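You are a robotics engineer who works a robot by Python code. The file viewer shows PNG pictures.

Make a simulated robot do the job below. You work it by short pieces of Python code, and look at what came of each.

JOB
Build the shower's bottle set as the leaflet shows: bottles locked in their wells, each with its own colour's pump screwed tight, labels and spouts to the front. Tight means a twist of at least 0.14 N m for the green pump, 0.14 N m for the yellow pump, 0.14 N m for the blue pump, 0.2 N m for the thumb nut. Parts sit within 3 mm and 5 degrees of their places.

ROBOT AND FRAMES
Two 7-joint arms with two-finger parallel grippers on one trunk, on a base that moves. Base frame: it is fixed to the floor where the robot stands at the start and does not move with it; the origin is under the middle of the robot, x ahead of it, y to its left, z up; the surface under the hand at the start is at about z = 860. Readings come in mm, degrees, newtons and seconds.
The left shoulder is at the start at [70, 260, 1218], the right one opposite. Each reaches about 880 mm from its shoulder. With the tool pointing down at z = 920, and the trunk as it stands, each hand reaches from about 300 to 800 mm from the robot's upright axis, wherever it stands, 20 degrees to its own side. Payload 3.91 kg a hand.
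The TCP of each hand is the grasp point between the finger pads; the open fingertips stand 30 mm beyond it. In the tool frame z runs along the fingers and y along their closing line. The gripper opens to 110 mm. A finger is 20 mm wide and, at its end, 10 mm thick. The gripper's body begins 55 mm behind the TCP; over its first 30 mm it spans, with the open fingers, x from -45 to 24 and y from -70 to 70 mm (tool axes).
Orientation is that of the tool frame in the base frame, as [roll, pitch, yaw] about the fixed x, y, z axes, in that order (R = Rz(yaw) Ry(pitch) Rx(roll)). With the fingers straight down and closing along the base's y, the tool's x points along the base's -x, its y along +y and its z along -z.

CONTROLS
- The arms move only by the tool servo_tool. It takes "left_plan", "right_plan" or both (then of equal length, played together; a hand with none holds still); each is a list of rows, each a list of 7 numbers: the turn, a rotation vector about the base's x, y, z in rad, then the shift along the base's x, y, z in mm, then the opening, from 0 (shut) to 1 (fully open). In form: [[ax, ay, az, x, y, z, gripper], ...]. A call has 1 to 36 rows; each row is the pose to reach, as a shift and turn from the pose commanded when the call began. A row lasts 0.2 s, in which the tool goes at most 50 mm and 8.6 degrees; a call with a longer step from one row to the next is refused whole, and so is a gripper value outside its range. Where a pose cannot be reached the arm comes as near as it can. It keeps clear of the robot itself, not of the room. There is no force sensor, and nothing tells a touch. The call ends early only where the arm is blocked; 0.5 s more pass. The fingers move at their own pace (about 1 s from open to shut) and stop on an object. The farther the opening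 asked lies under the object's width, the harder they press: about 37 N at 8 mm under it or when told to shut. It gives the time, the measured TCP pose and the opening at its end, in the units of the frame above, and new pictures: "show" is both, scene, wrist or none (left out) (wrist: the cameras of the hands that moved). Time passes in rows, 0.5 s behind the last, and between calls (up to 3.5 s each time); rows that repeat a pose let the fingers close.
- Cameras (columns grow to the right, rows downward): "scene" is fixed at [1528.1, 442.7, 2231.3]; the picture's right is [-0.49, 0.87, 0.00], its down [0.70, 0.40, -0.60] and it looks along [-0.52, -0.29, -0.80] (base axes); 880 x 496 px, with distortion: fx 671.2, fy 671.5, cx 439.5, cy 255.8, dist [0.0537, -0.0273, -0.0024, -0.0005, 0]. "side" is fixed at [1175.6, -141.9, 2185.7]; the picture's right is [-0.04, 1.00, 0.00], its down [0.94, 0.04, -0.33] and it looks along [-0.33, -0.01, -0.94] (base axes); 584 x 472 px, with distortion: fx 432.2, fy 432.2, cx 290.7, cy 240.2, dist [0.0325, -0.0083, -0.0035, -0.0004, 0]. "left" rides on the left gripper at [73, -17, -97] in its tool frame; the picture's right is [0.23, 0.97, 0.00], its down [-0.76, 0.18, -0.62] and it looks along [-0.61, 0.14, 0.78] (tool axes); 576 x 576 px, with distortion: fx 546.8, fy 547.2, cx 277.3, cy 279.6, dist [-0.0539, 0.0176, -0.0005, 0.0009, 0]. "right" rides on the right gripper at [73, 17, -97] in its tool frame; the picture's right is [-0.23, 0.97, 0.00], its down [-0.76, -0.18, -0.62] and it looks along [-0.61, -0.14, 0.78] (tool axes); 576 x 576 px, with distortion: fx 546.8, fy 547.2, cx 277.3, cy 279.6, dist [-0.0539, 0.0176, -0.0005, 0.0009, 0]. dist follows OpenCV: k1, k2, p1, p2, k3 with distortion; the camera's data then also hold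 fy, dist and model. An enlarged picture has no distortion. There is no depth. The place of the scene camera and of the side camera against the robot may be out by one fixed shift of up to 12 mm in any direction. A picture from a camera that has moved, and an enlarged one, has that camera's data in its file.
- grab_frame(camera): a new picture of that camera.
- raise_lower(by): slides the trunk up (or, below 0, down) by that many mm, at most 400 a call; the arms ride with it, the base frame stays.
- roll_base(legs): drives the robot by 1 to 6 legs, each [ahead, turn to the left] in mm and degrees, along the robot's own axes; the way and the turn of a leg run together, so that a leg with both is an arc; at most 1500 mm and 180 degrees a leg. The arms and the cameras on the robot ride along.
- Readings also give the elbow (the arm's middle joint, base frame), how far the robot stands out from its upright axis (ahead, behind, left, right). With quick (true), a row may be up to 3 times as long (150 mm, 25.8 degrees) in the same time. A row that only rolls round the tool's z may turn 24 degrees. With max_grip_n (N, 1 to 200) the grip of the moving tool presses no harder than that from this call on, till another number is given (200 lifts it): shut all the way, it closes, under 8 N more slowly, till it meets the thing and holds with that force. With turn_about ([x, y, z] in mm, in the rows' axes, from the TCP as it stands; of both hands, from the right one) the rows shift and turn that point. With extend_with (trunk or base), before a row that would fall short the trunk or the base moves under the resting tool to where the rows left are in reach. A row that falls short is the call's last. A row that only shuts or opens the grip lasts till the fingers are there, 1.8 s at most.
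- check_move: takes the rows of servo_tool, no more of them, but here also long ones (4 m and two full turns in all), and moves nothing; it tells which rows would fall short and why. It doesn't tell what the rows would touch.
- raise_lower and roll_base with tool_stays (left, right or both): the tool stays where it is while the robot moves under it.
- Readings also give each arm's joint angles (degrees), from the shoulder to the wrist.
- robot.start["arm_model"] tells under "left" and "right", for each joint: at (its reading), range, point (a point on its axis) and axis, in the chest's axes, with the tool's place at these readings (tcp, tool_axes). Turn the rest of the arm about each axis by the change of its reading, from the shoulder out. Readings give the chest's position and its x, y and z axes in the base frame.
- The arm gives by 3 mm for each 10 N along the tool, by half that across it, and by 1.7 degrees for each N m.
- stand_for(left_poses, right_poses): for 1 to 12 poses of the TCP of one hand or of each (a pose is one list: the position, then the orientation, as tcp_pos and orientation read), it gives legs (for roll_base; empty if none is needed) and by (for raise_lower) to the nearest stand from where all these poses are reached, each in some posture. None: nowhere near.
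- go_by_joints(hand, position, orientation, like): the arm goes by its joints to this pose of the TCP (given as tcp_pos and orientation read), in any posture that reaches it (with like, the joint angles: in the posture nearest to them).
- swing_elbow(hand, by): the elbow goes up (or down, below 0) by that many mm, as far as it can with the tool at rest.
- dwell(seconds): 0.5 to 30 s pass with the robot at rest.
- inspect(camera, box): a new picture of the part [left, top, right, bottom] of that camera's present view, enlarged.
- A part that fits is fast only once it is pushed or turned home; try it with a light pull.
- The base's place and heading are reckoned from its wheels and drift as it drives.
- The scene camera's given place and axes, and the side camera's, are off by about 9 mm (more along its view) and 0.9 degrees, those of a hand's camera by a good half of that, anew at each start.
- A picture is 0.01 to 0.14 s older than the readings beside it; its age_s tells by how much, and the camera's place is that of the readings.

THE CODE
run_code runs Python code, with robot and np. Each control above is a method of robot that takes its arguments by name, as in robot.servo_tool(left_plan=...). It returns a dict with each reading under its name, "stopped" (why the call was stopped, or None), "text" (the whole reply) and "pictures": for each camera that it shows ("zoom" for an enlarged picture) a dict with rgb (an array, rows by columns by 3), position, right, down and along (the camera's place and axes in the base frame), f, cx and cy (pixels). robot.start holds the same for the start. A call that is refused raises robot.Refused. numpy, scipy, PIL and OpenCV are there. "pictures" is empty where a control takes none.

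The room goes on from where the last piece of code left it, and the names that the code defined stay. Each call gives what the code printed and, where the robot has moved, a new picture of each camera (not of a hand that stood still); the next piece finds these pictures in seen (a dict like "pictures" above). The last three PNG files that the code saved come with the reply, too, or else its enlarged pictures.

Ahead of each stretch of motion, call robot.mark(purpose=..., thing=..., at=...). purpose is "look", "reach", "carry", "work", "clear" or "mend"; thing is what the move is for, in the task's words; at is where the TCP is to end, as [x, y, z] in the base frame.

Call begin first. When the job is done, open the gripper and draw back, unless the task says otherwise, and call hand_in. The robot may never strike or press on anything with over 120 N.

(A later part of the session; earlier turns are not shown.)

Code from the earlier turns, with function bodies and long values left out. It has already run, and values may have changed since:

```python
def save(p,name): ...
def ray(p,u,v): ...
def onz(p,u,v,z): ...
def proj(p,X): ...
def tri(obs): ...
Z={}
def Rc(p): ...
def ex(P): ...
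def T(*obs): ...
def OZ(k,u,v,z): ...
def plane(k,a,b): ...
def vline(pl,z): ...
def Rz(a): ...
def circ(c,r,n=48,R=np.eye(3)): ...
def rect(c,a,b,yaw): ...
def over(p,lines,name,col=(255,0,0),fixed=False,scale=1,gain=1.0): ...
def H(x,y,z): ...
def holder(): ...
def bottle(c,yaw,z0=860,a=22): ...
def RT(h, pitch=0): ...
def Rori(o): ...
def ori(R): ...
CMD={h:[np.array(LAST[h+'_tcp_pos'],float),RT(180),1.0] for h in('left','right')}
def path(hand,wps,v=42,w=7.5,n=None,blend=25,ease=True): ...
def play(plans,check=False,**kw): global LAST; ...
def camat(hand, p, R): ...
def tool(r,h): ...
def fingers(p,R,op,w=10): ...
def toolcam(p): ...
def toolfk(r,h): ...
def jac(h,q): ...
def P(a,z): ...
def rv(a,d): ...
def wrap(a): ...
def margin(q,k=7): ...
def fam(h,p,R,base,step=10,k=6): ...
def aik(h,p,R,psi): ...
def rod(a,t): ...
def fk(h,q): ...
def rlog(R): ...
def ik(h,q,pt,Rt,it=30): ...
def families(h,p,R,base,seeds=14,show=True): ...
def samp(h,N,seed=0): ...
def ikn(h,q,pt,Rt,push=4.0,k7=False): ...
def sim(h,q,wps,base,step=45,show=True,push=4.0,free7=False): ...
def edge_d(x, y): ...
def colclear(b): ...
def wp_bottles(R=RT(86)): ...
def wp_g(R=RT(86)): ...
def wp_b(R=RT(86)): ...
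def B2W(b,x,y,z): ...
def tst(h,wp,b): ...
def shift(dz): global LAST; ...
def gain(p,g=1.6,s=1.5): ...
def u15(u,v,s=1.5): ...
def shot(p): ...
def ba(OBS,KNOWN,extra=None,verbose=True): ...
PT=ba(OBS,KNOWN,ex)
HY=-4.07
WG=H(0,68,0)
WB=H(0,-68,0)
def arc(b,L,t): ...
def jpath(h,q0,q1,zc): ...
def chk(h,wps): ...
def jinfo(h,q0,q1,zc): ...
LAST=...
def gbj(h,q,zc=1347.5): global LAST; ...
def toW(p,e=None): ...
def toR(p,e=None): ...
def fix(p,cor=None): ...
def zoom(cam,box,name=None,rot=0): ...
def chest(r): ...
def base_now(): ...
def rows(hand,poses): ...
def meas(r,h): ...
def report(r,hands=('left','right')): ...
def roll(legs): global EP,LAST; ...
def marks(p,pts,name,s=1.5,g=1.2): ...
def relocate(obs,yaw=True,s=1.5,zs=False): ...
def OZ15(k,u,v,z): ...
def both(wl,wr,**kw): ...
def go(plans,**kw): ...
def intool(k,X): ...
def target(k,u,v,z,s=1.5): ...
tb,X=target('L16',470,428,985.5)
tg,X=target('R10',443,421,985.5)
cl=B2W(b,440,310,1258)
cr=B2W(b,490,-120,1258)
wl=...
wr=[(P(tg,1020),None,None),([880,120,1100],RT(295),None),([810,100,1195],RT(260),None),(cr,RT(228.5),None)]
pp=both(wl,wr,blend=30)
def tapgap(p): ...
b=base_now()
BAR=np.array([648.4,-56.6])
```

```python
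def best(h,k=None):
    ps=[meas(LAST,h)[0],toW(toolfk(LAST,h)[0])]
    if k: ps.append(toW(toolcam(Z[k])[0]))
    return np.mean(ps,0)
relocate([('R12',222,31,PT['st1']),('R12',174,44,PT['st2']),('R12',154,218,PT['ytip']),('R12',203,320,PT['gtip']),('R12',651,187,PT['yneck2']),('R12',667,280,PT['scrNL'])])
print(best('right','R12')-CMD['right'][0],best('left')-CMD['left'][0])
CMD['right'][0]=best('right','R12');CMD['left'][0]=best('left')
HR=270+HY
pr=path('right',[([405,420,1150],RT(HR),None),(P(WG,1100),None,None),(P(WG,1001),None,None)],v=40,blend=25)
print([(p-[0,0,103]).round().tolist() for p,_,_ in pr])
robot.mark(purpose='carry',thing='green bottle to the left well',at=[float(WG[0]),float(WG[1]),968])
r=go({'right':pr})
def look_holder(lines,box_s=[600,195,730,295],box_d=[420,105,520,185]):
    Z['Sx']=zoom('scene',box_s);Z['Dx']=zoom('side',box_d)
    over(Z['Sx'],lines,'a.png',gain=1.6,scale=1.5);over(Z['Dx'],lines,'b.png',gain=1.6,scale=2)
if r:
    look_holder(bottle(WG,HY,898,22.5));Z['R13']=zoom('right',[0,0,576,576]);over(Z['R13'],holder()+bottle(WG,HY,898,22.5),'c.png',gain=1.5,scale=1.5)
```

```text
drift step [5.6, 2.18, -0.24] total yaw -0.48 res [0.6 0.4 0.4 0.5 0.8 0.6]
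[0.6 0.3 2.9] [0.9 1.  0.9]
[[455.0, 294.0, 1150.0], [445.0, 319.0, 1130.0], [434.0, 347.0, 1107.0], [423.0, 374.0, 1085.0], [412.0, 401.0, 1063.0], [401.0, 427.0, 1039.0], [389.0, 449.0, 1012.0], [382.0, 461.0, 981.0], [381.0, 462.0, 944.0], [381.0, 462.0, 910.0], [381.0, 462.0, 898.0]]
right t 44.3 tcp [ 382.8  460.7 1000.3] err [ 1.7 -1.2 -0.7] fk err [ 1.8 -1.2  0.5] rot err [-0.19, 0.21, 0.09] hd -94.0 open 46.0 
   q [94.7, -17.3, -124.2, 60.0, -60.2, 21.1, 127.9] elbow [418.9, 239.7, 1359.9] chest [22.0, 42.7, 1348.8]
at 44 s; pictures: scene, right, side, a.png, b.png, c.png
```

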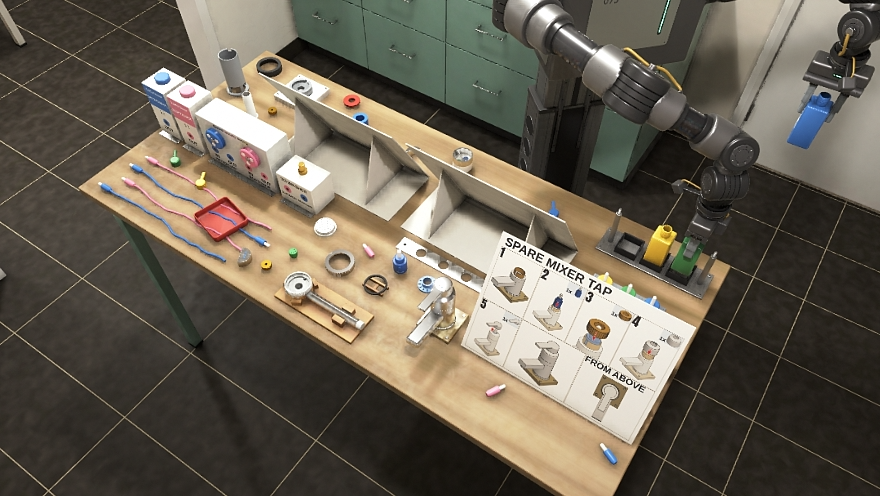

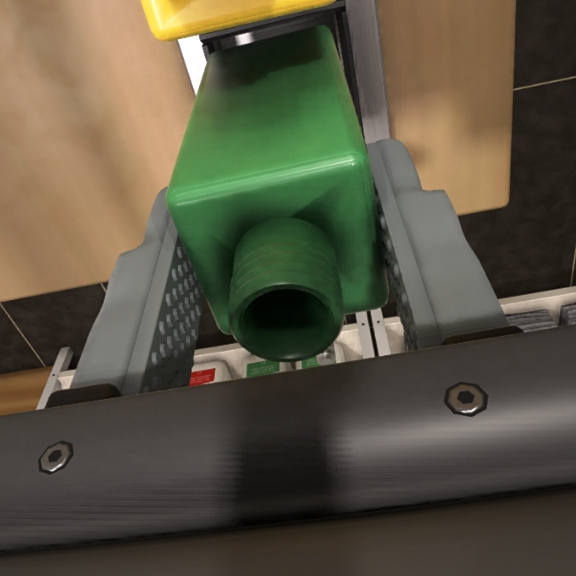

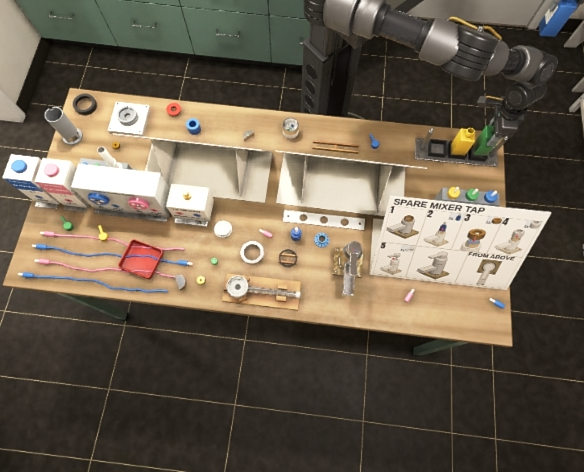

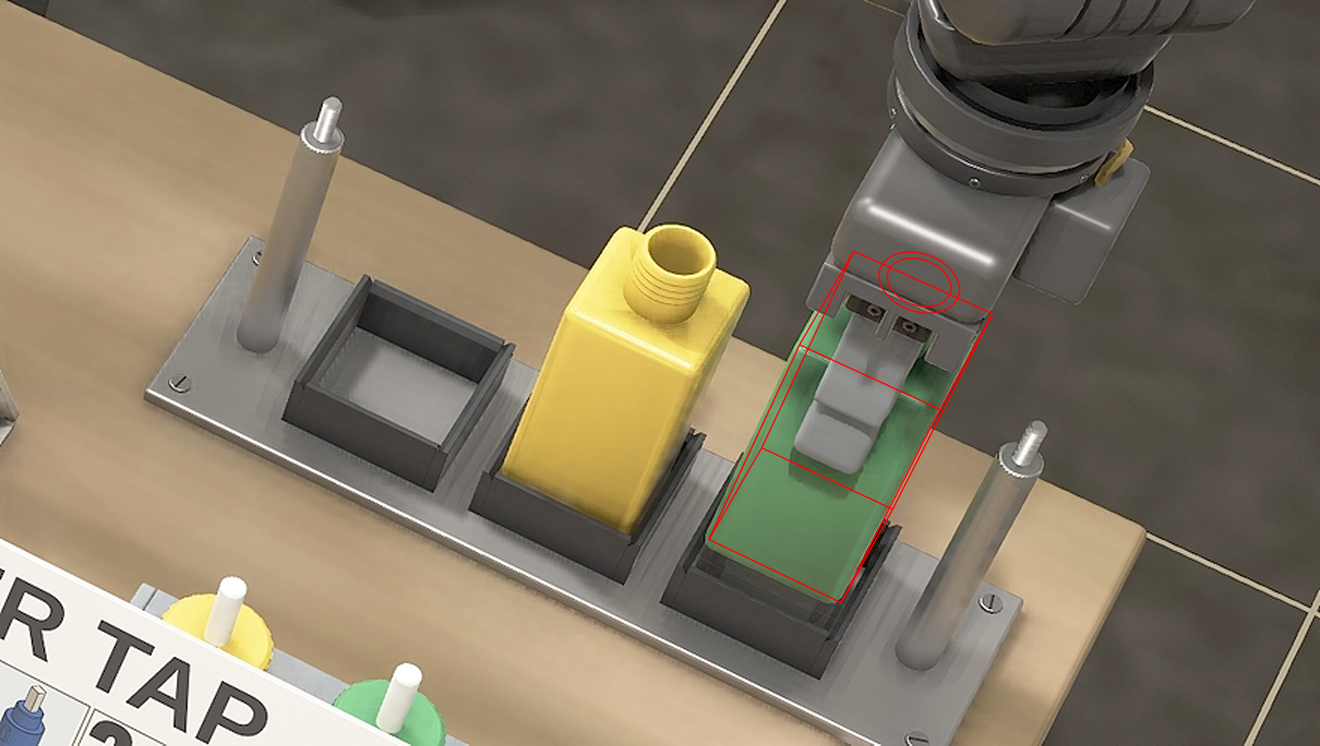

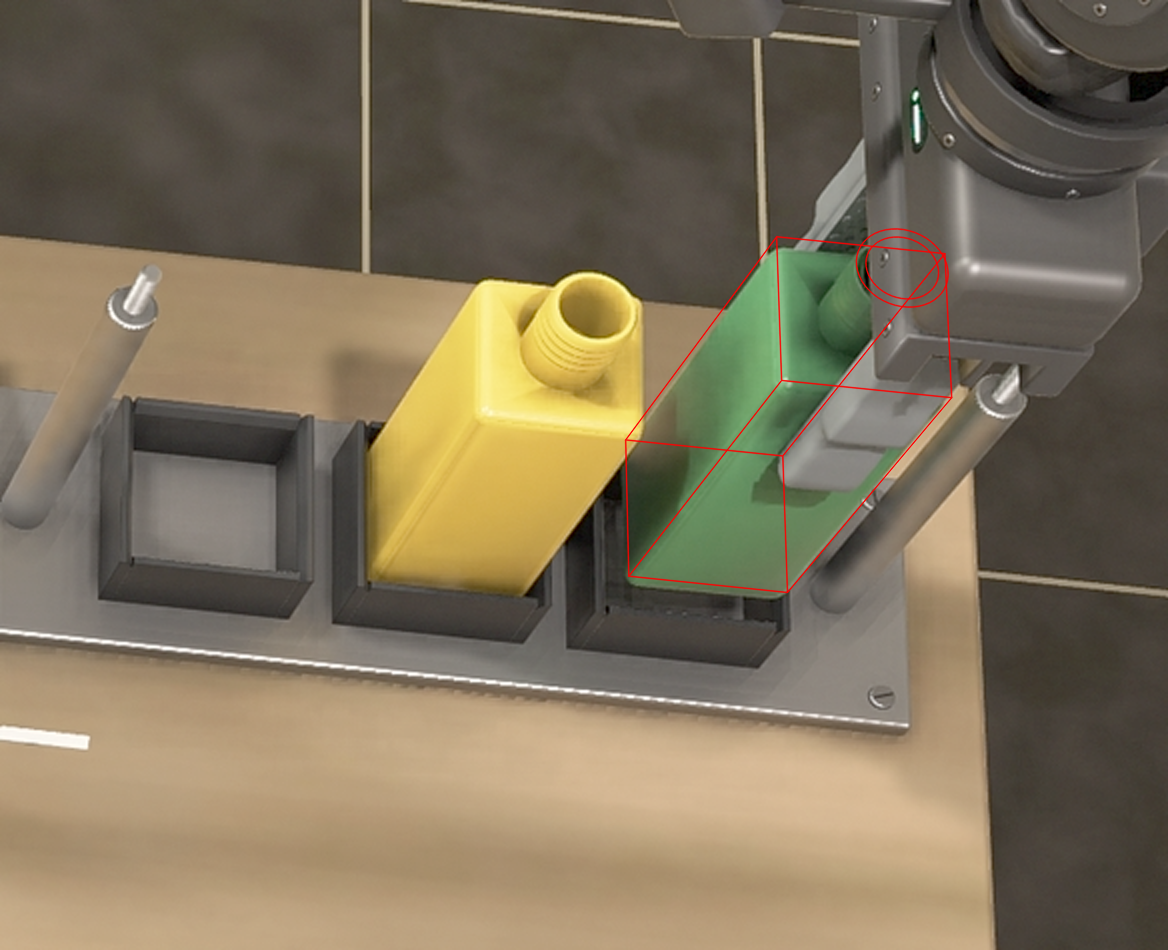

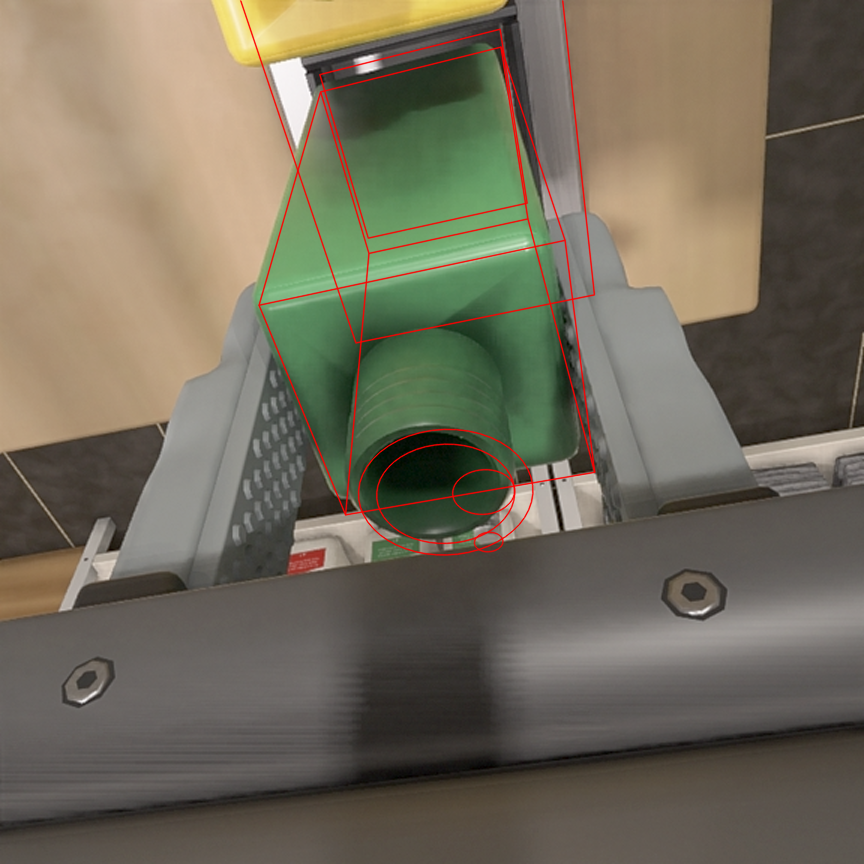

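```python
t=WG+[-1.7,0.9,0]
pr=path('right',[(P(t,995),None,None),(P(t,968),None,None)],v=9,blend=2)
r=go({'right':pr})
look_holder(bottle(WG,HY,866.5,22.5))
```

```text
right t 45.9 tcp [381.  462.2 969.6] err [ 1.5 -0.6  1.6] fk err [ 1.1 -0.9  1.6] rot err [-0.09, 0.11, 0.09] hd -94.0 open 46.0 
   q [89.3, -18.2, -122.7, 54.3, -62.2, 17.8, 123.5] elbow [409.5, 245.0, 1328.8] chest [20.6, 41.5, 1347.3]
at 46 s; pictures: scene, right, side, a.png, b.png
```

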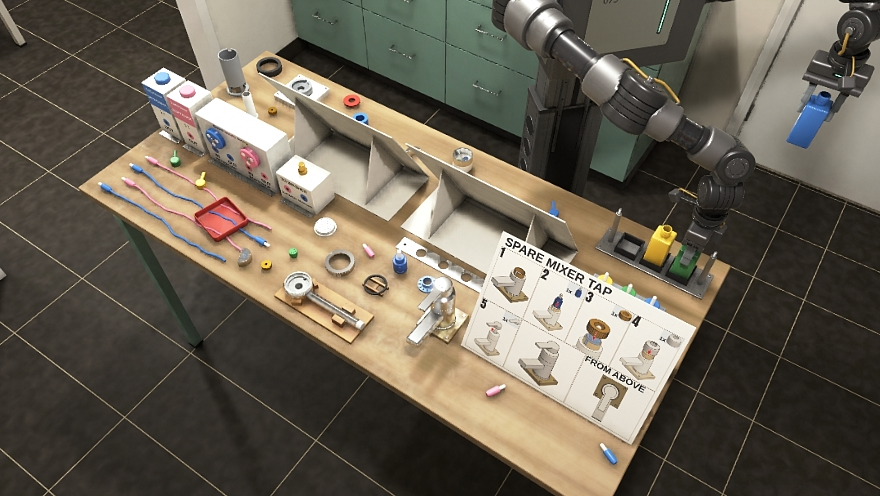

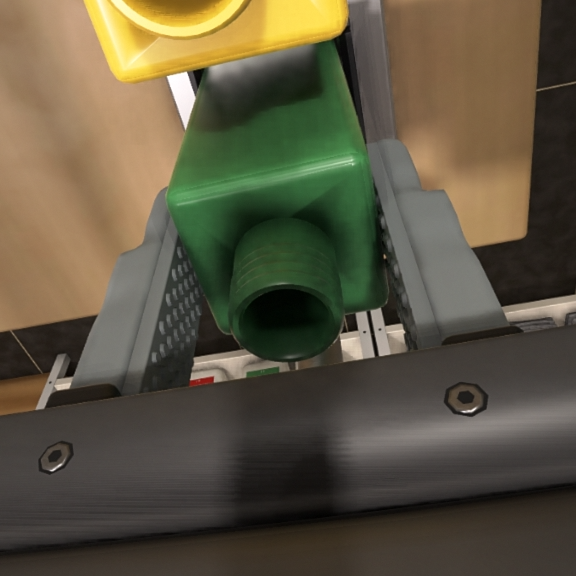

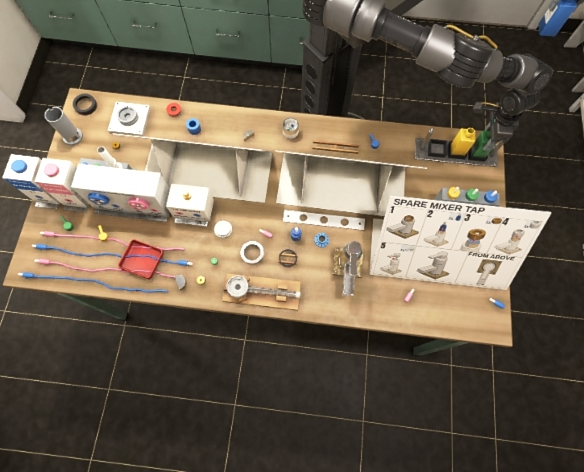

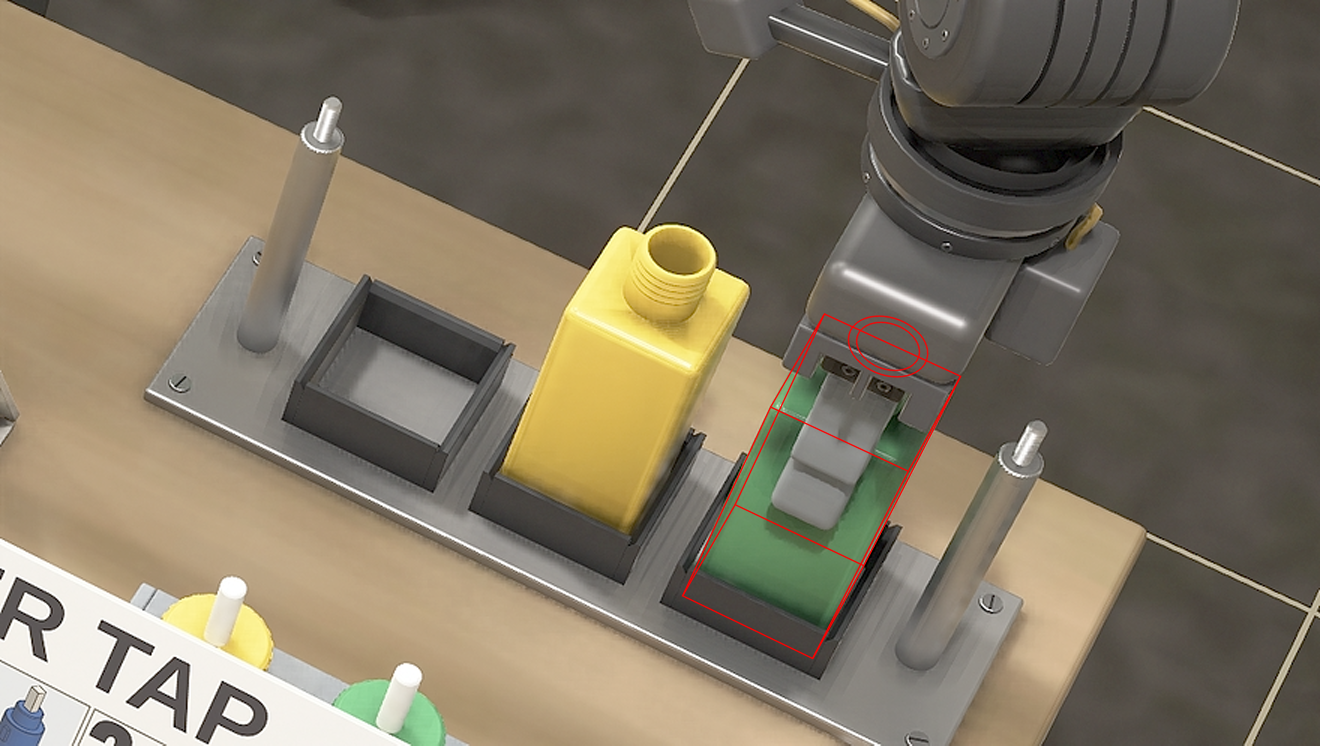

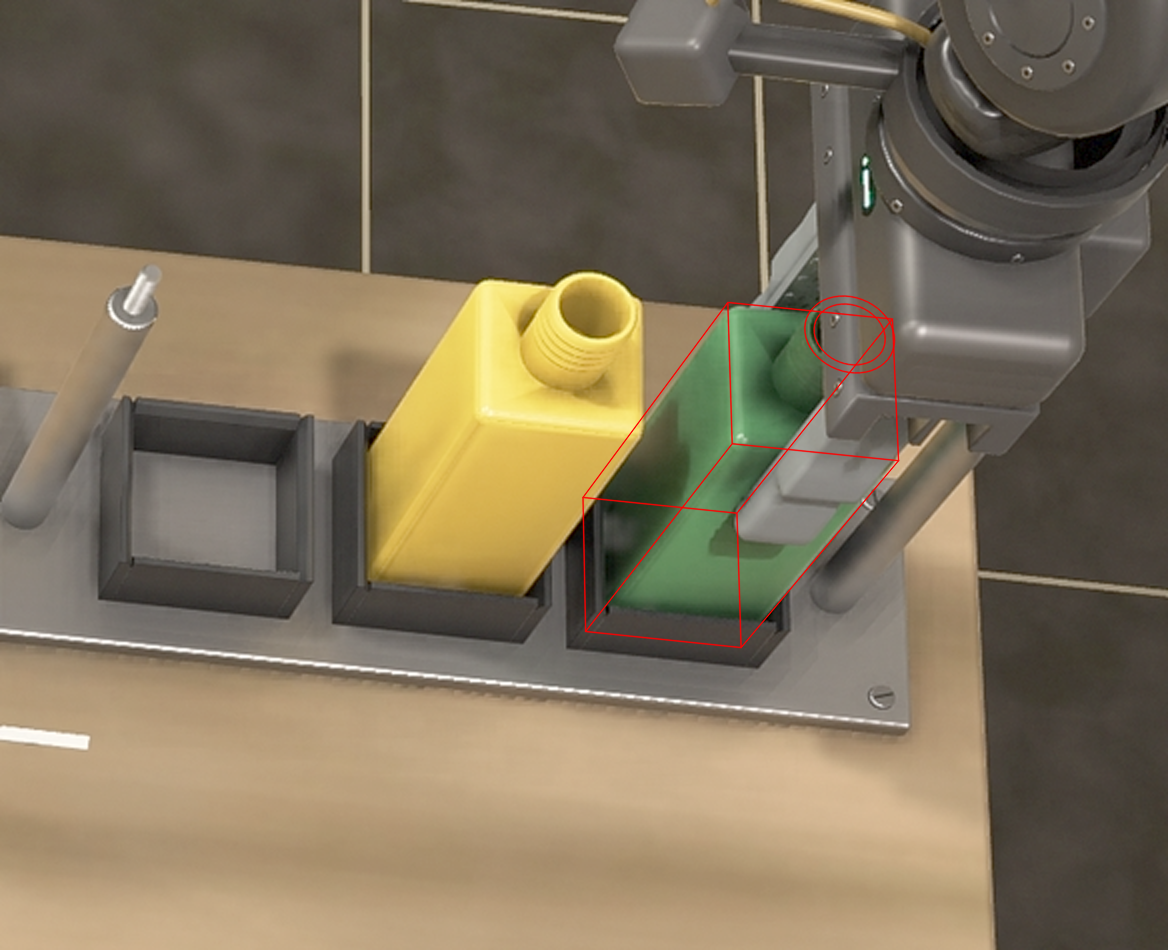

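```python
b=base_now();R=RT(HR)
wp=[(P(WG,1060),R),([450,330,1150],R),([540,170,1185],R),([640,-20,1178],R),(P(BAR,1100),R),(P(BAR,890),R),(P(BAR,1175),R),([540,170,1185],R),(H(0,0,1060),R),(H(0,0,1002),R)]
print(chk('right',[(np.array(p,float),R,.5) for p,R in wp]))
for z in(1348,1425):
    q,_,_=sim('right',LAST['right_joint angles'],[(P(WG,968+z-1348),R)],b[:3]+(z,),show=False);sim('right',q,wp,b[:3]+(z,))
```

```text
every row is in reach
[ 381.1  461.9 1060. ] -94 q [  99.  -16. -117.   62.  -68.   22.  126.] elbow [ 419.  232. 1393.] err 0.0 margin 6
[ 450.  330. 1150.] -94 q [ 114.    9. -115.   99.  -66.   20.  136.] elbow [ 523.  112. 1491.] err 0.1 margin 14
[ 540.  170. 1185.] -94 q [ 126.   34. -124.  118.  -65.   20.  126.] elbow [ 575.  -56. 1528.] err 0.1 margin 19
[ 640.  -20. 1178.] -94 q [ 139.   63. -138.  117.  -79.   17.   93.] elbow [ 571. -246. 1477.] err 0.0 margin 5
[ 648.4  -56.6 1100. ] -94 q [ 127.   71. -135.  115.  -76.    6.   87.] elbow [ 575. -275. 1418.] err 0.1 margin 6
[648.4 -56.6 890. ] -94 q [  85.   65. -127.   99.  -49.   -8.   78.] elbow [ 602. -225. 1313.] err 0.1 margin 12
[ 648.4  -56.6 1175. ] -94 q [ 143.   68. -140.  116.  -82.   16.   87.] elbow [ 561. -278. 1461.] err 0.1 margin 2
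[ 540.  170. 1185.] -94 q [ 126.   34. -125.  118.  -65.   20.  126.] elbow [ 575.  -56. 1529.] err 0.0 margin 6
[ 376.3  394.1 1060. ] -94 q [ 105.   -7. -120.   87.  -59.   16.  141.] elbow [ 464.  196. 1430.] err 0.0 margin 16
[ 376.3  394.1 1002. ] -94 q [  98.   -8. -122.   83.  -58.   12.  139.] elbow [ 464.  205. 1384.] err 0.0 margin 15
[ 381.1  461.9 1060. ] -94 q [  90.  -18. -121.   55.  -64.   17.  123.] elbow [ 410.  239. 1411.] err 0.0 margin 5
[ 450.  330. 1150.] -94 q [ 104.    8. -115.   97.  -65.   11.  134.] elbow [ 536.  127. 1505.] err 0.1 margin 13
[ 540.  170. 1185.] -94 q [ 115.   34. -124.  118.  -64.   10.  126.] elbow [ 598.  -39. 1547.] err 0.0 margin 20
[ 640.  -20. 1178.] -94 q [ 124.   66. -133.  116.  -74.    7.   93.] elbow [ 588. -242. 1506.] err 0.0 margin 10
[ 648.4  -56.6 1100. ] -94 q [ 111.   71. -131.  112.  -67.   -2.   84.] elbow [ 586. -263. 1457.] err 0.1 margin 13
[648.4 -56.6 890. ] -94 q [  72.   59. -125.   87.  -39.   -7.   75.] elbow [ 602. -196. 1339.] err 0.1 margin 17
[ 648.4  -56.6 1175. ] -94 q [ 118.   73. -123.  115.  -81.    5.   86.] elbow [ 577. -278. 1474.] err 0.0 margin 3
[ 540.  170. 1185.] -94 q [ 114.   35. -123.  118.  -65.    9.  126.] elbow [ 600.  -40. 1543.] err 0.1 margin 7
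[ 376.3  394.1 1060. ] -94 q [  94.   -8. -120.   81.  -60.    9.  136.] elbow [ 467.  205. 1437.] err 0.0 margin 15
[ 376.3  394.1 1002. ] -94 q [  87.   -9. -123.   74.  -58.    5.  132.] elbow [ 459.  209. 1389.] err 0.0 margin 14
at 46 s; pictures: scene, side
```

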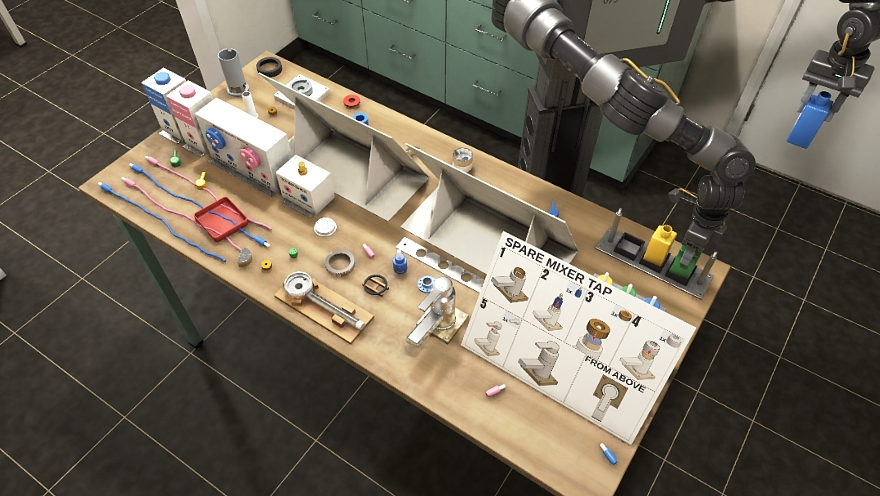

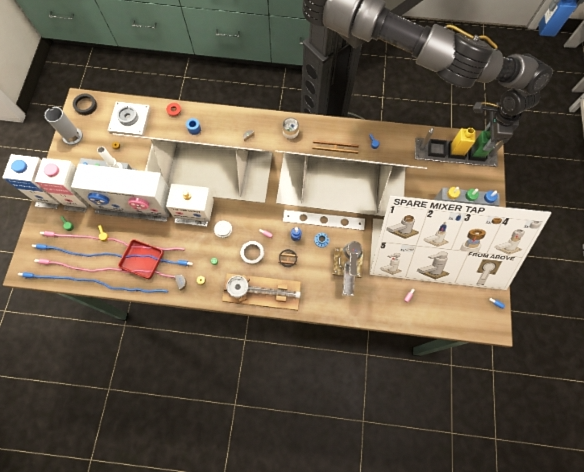

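```python
def hold(h,n=1,g=None): return [(CMD[h][0].copy(),CMD[h][1].copy(),CMD[h][2] if g is None else g)]*n
def release(h,g):
    r=hold(h,1,g);CMD[h][2]=g;return r
def pad(pp):
    n=max(len(p) for p in pp.values());return {h:p+[p[-1]]*(n-len(p)) for h,p in pp.items()}
robot.mark(purpose='clear',thing='green bottle',at=[630,-10,1180])
p=CMD['right'][0]
pr=release('right',0.6)+path('right',[(P(p,1045),None,None),([450,330,1150],None,None),([540,170,1188],None,0.55),([632,-10,1182],None,None)],v=44,blend=25)
r=go({'right':pr})
robot.mark(purpose='carry',thing='blue bottle to the right well',at=[float(WB[0]),float(WB[1]),968])
pl=path('left',[([345,345,1125],RT(HR+8),None),(P(WB,1095),RT(HR),None),(P(WB,1000),None,None)],v=42,blend=20)
print([(p-[0,0,103]).round().tolist() for p,_,_ in pl])
r=go({'left':pl})
if r:
    look_holder(bottle(WB,HY,897,22.5));Z['L18']=zoom('left',[0,0,576,576]);over(Z['L18'],holder()+bottle(WB,HY,897,22.5),'c.png',gain=1.5,scale=1.5)
```

```text
right t 50.2 tcp [ 634.   -10.9 1181.2] err [ 2.  -0.9 -0.8] fk err [ 2.6 -1.4 -1.2] rot err [0.11, 0.19, 0.39] hd -93.7 open 60.1 
   q [135.0, 63.3, -131.3, 117.6, -81.5, 16.8, 94.7] elbow [581.3, -238.8, 1467.7] chest [22.5, 42.4, 1348.5]
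[[138.0, 563.0, 1152.0], [156.0, 545.0, 1141.0], [175.0, 524.0, 1129.0], [194.0, 504.0, 1117.0], [213.0, 484.0, 1105.0], [232.0, 464.0, 1093.0], [251.0, 444.0, 1081.0], [271.0, 424.0, 1069.0], [290.0, 403.0, 1057.0], [309.0, 383.0, 1045.0], [328.0, 363.0, 1033.0], [348.0, 343.0, 1018.0], [368.0, 328.0, 989.0], [371.0, 326.0, 949.0], [371.0, 326.0, 911.0], [371.0, 326.0, 897.0]]
left t 53.8 tcp [374.  326.3 998.5] err [ 2.5 -0.  -1.5] fk err [ 1.3 -0.1 -1.1] rot err [0.19, -0.11, 0.49] hd -93.6 open 45.7 
   q [99.8, -10.3, -123.1, 92.7, -54.9, 8.0, -123.4] elbow [226.7, 458.4, 1392.0] chest [21.0, 42.1, 1347.9]
at 54 s; pictures: scene, right, left, side, a.png, b.png, c.png
```

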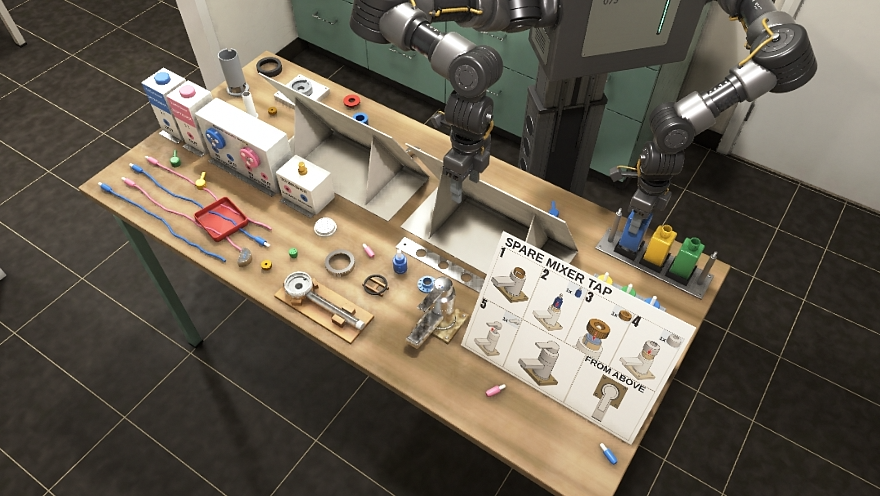

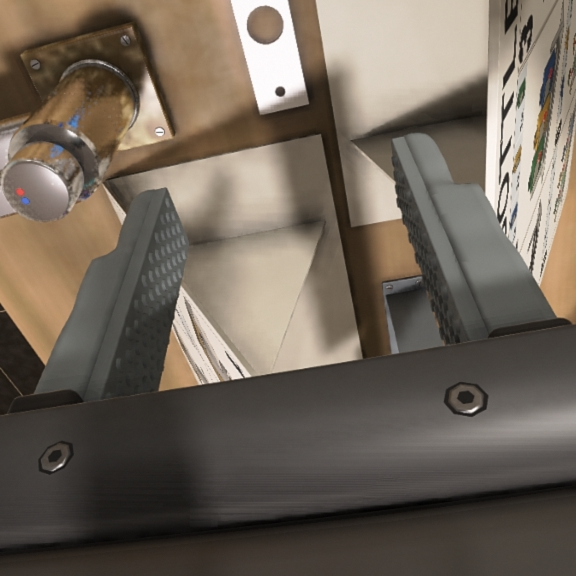

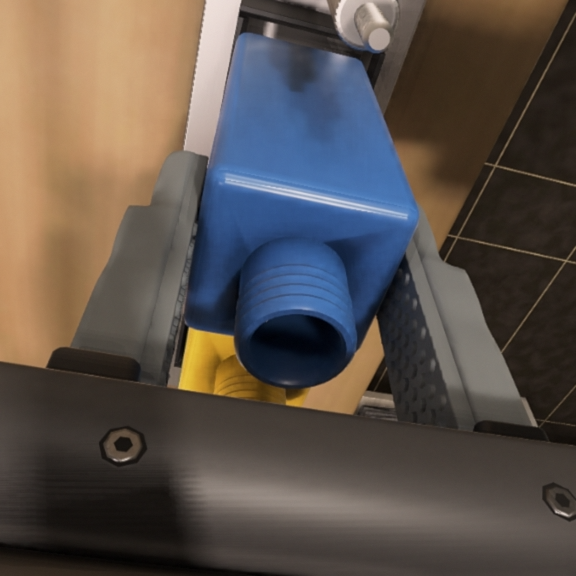

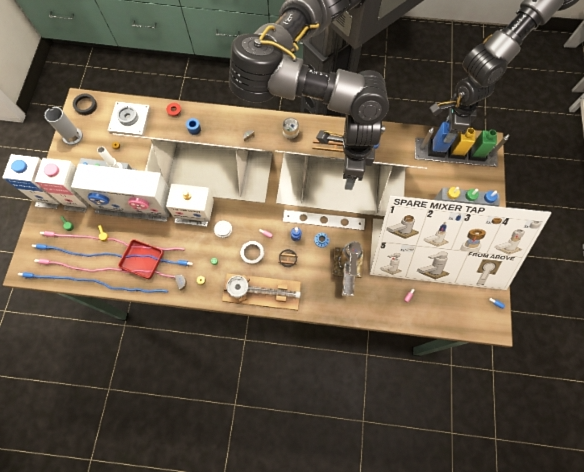

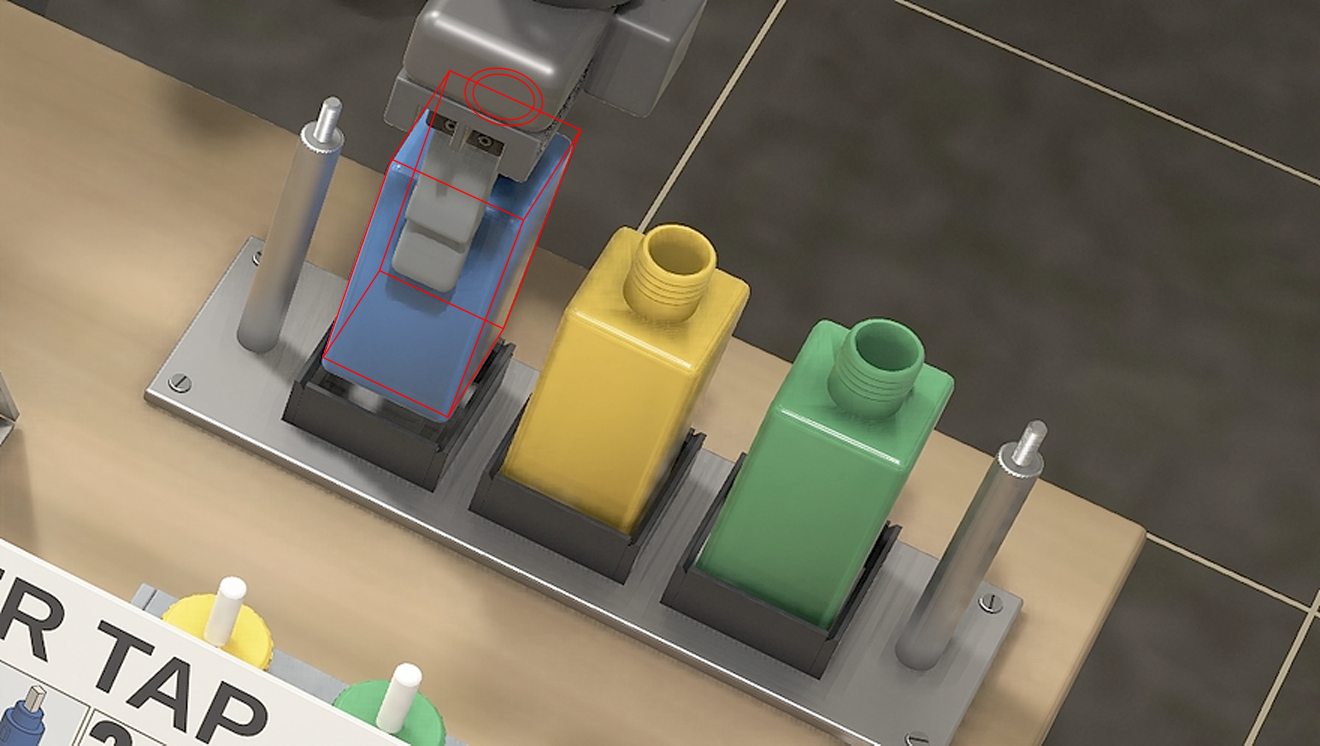

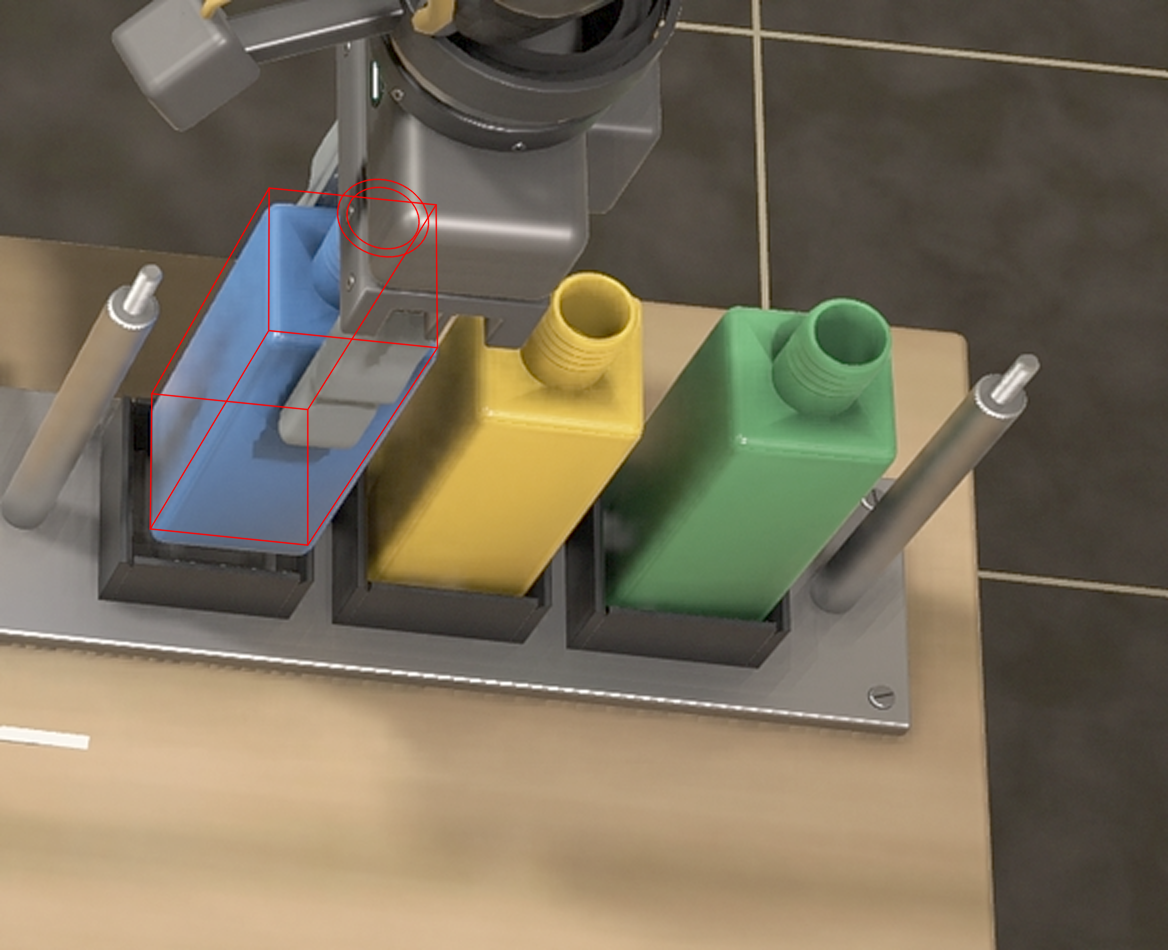

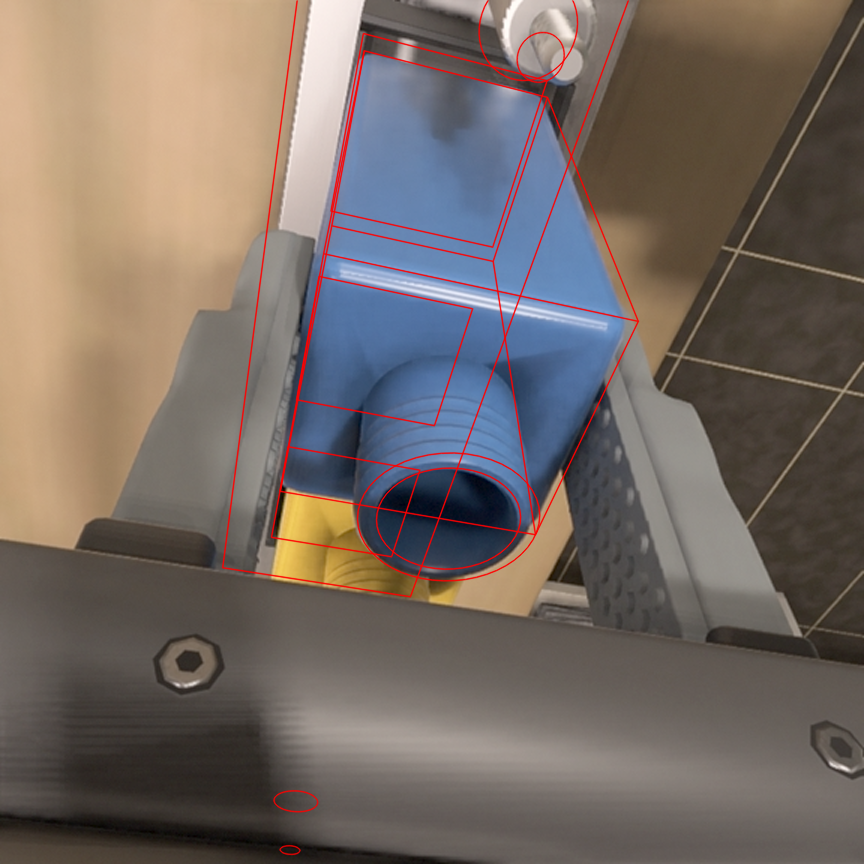

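```python
t=WB+[-2.2,0.0,0]
pl=path('left',[(P(t,997),RT(HR-0.4),None),(P(t,968),None,None)],v=9,blend=1)
r=go({'left':pl})
look_holder(bottle(WB,HY,866.5,22.5))
```

```text
left t 55.4 tcp [371.2 325.9 968.2] err [ 1.9 -0.4  0.2] fk err [1.5 0.7 1. ] rot err [0.11, 0.09, 0.39] hd -94.1 open 45.7 
   q [94.7, -10.1, -122.9, 89.9, -56.4, 4.6, -126.4] elbow [229.5, 464.3, 1360.3] chest [20.3, 42.7, 1348.5]
at 55 s; pictures: scene, left, side, a.png, b.png
```

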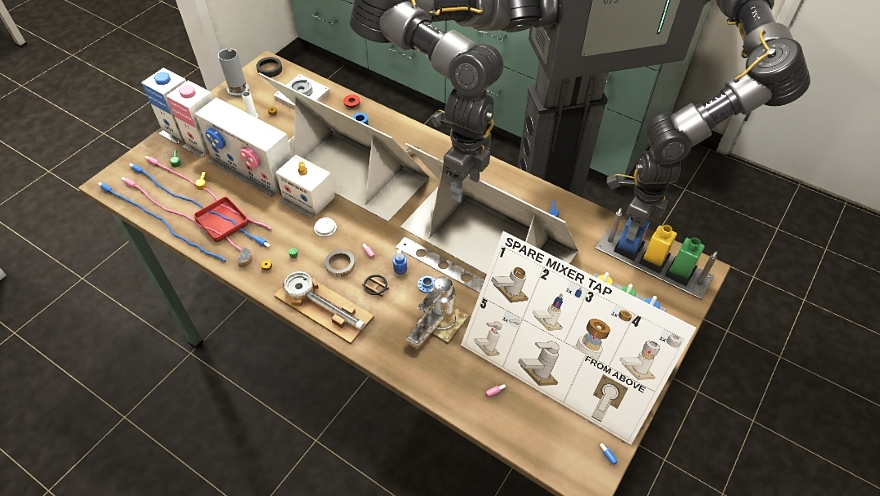

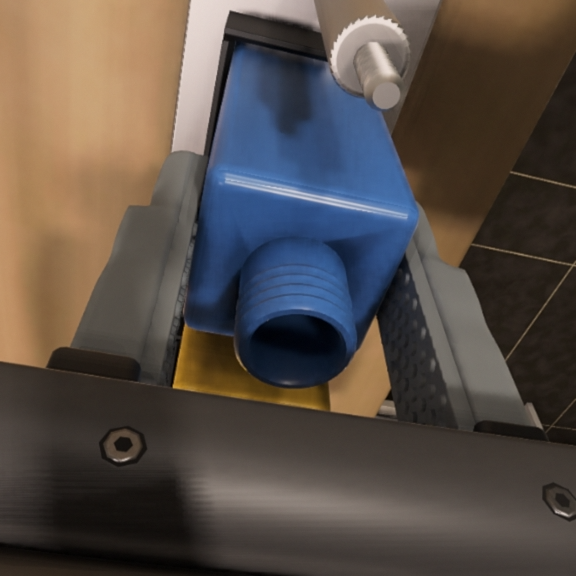

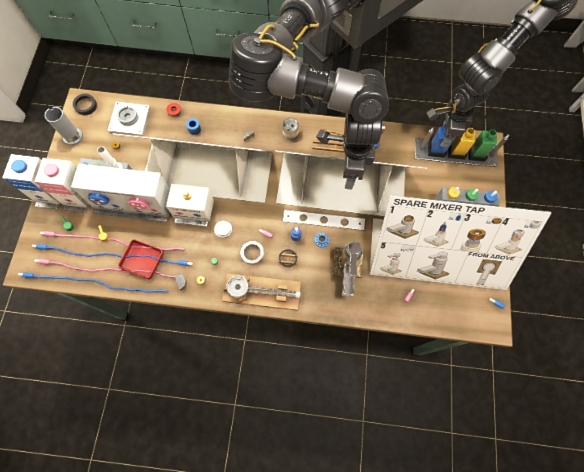

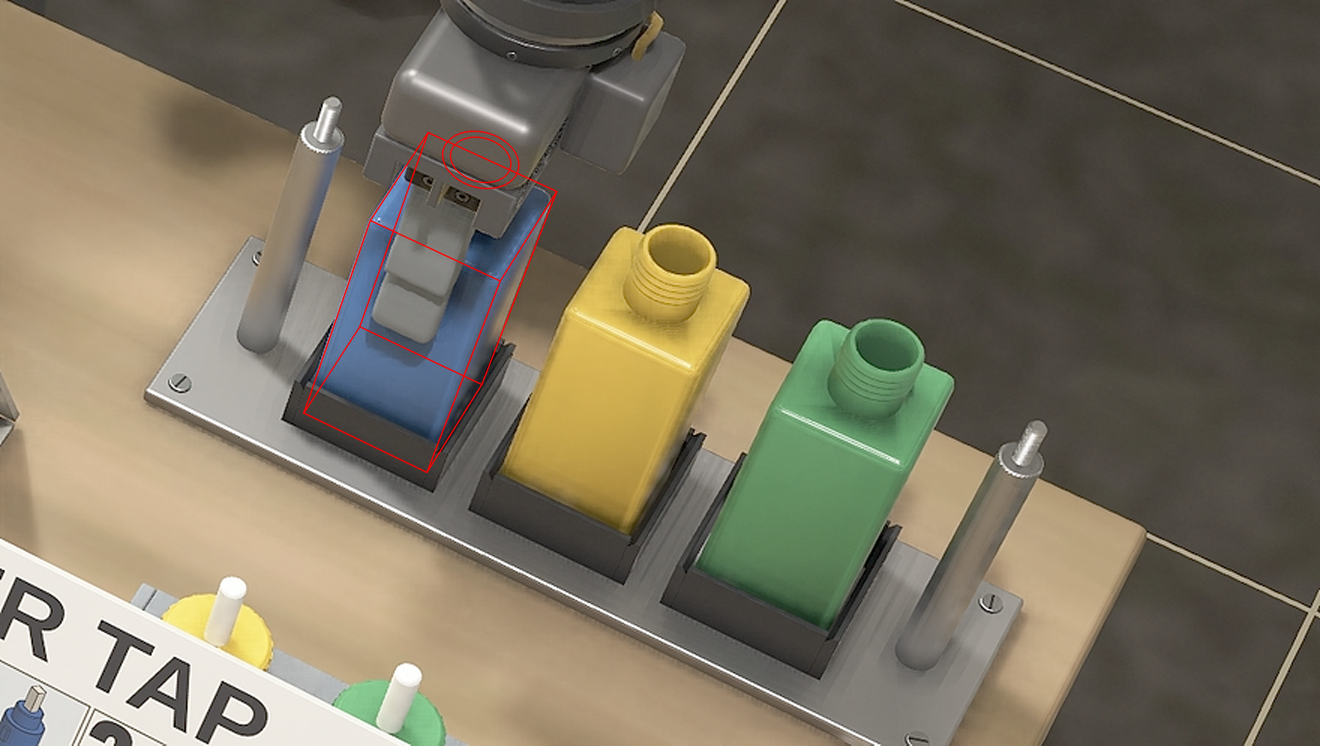

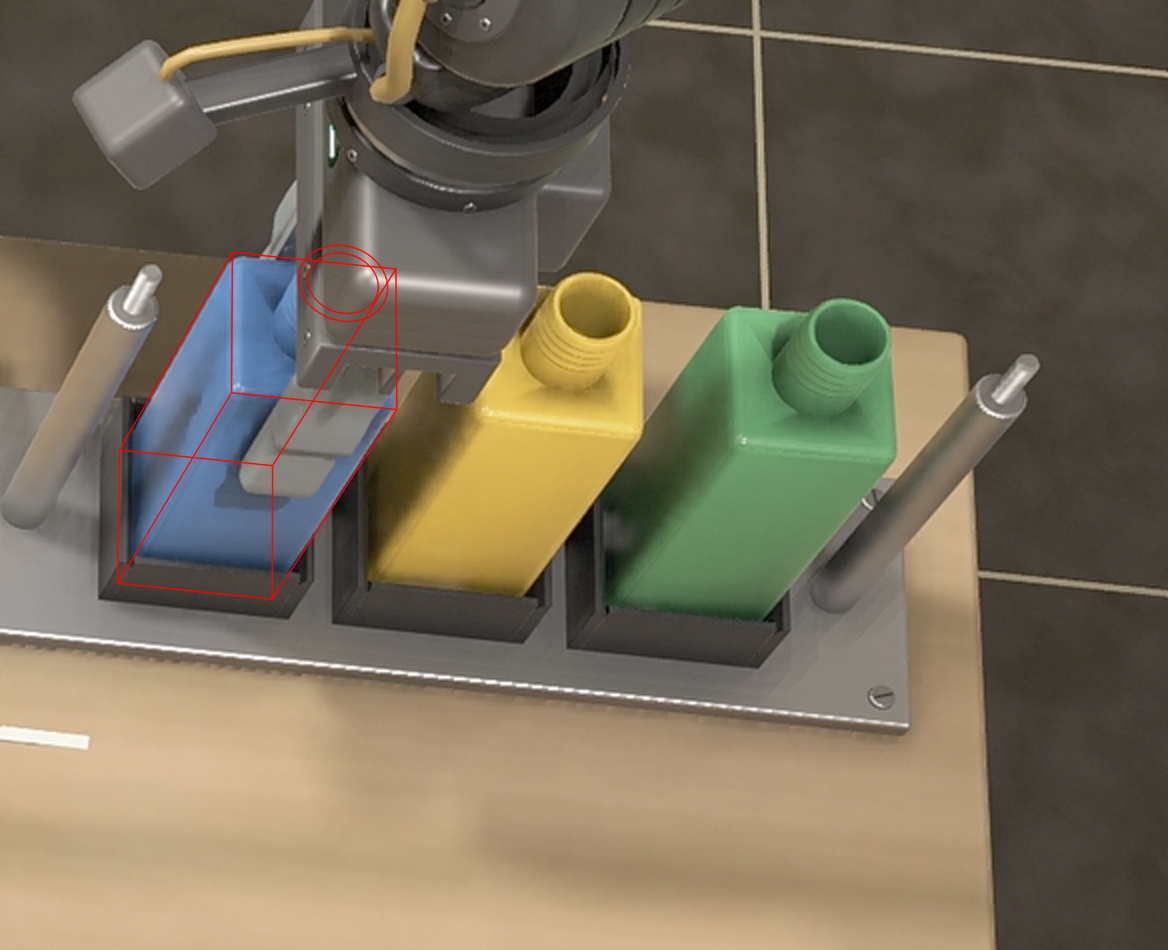

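```python
CMD['right'][0]=CMD['right'][0]+[2.0,-1.0,-0.9];CMD['right'][1]=Rz(0.3)@CMD['right'][1]
CMD['left'][0]=CMD['left'][0]+[1.8,0,-0.5];CMD['left'][1]=Rz(0.35)@CMD['left'][1]
robot.mark(purpose='reach',thing='lock bar (right hand); the left hand lets go of the blue bottle',at=[648.4,-56.6,890])
p=CMD['left'][0]
pl=release('left',0.6)+path('left',[(P(p,1050),None,None),([300,400,1140],RT(-50),None),([175,555,1210],RT(30),0.45)],v=44,w=8.2,blend=25)
pr=hold('right',1)+path('right',[([660,-45,1140],RT(HR),None),([659,-57,1000],None,0.48),(P(BAR,925),None,None)],v=40,blend=25)
pp=pad({'left':pl,'right':pr});print(len(pl),len(pr))
r=go(pp)
def bar(c,yaw,z):
    c=P(c,z);A=Rz(yaw);return [rect(c,20,133,yaw)]+[circ(c+A@[0,y,0],14) for y in(-68,0,68)]+[circ(c+A@[0,y,0],3.8) for y in(-118,118)]
if r:
    Z['R14']=zoom('right',[0,0,576,576]);over(Z['R14'],bar(BAR,HY,863),'a.png',scale=1.5)
    Z['S14']=zoom('scene',[385,150,525,290],'b.png')
```

```text
20 10
left t 61.0 tcp [ 174.8  554.7 1207.5] err [-0.2 -0.3 -2.5] fk err [ 0.9 -0.9 -0.6] rot err [0.01, -0.22, 0.12] hd 30.1 open 49.6 
   q [127.0, 37.8, -118.9, 119.8, -71.4, 22.4, -23.9] elbow [-56.2, 611.0, 1526.3] chest [22.2, 41.8, 1348.8]
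right t 61.0 tcp [647.3 -56.2 924.6] err [-1.1  0.4 -0.4] fk err [-0.7 -0.3  0.7] rot err [-0.0, -0.0, -0.11] hd -94.2 open 53.0 
   q [88.0, 68.0, -123.2, 103.1, -55.8, -8.2, 79.4] elbow [600.6, -241.6, 1325.8] chest [22.2, 41.8, 1348.8]
at 61 s; pictures: scene, right, left, side, a.png, b.png
```

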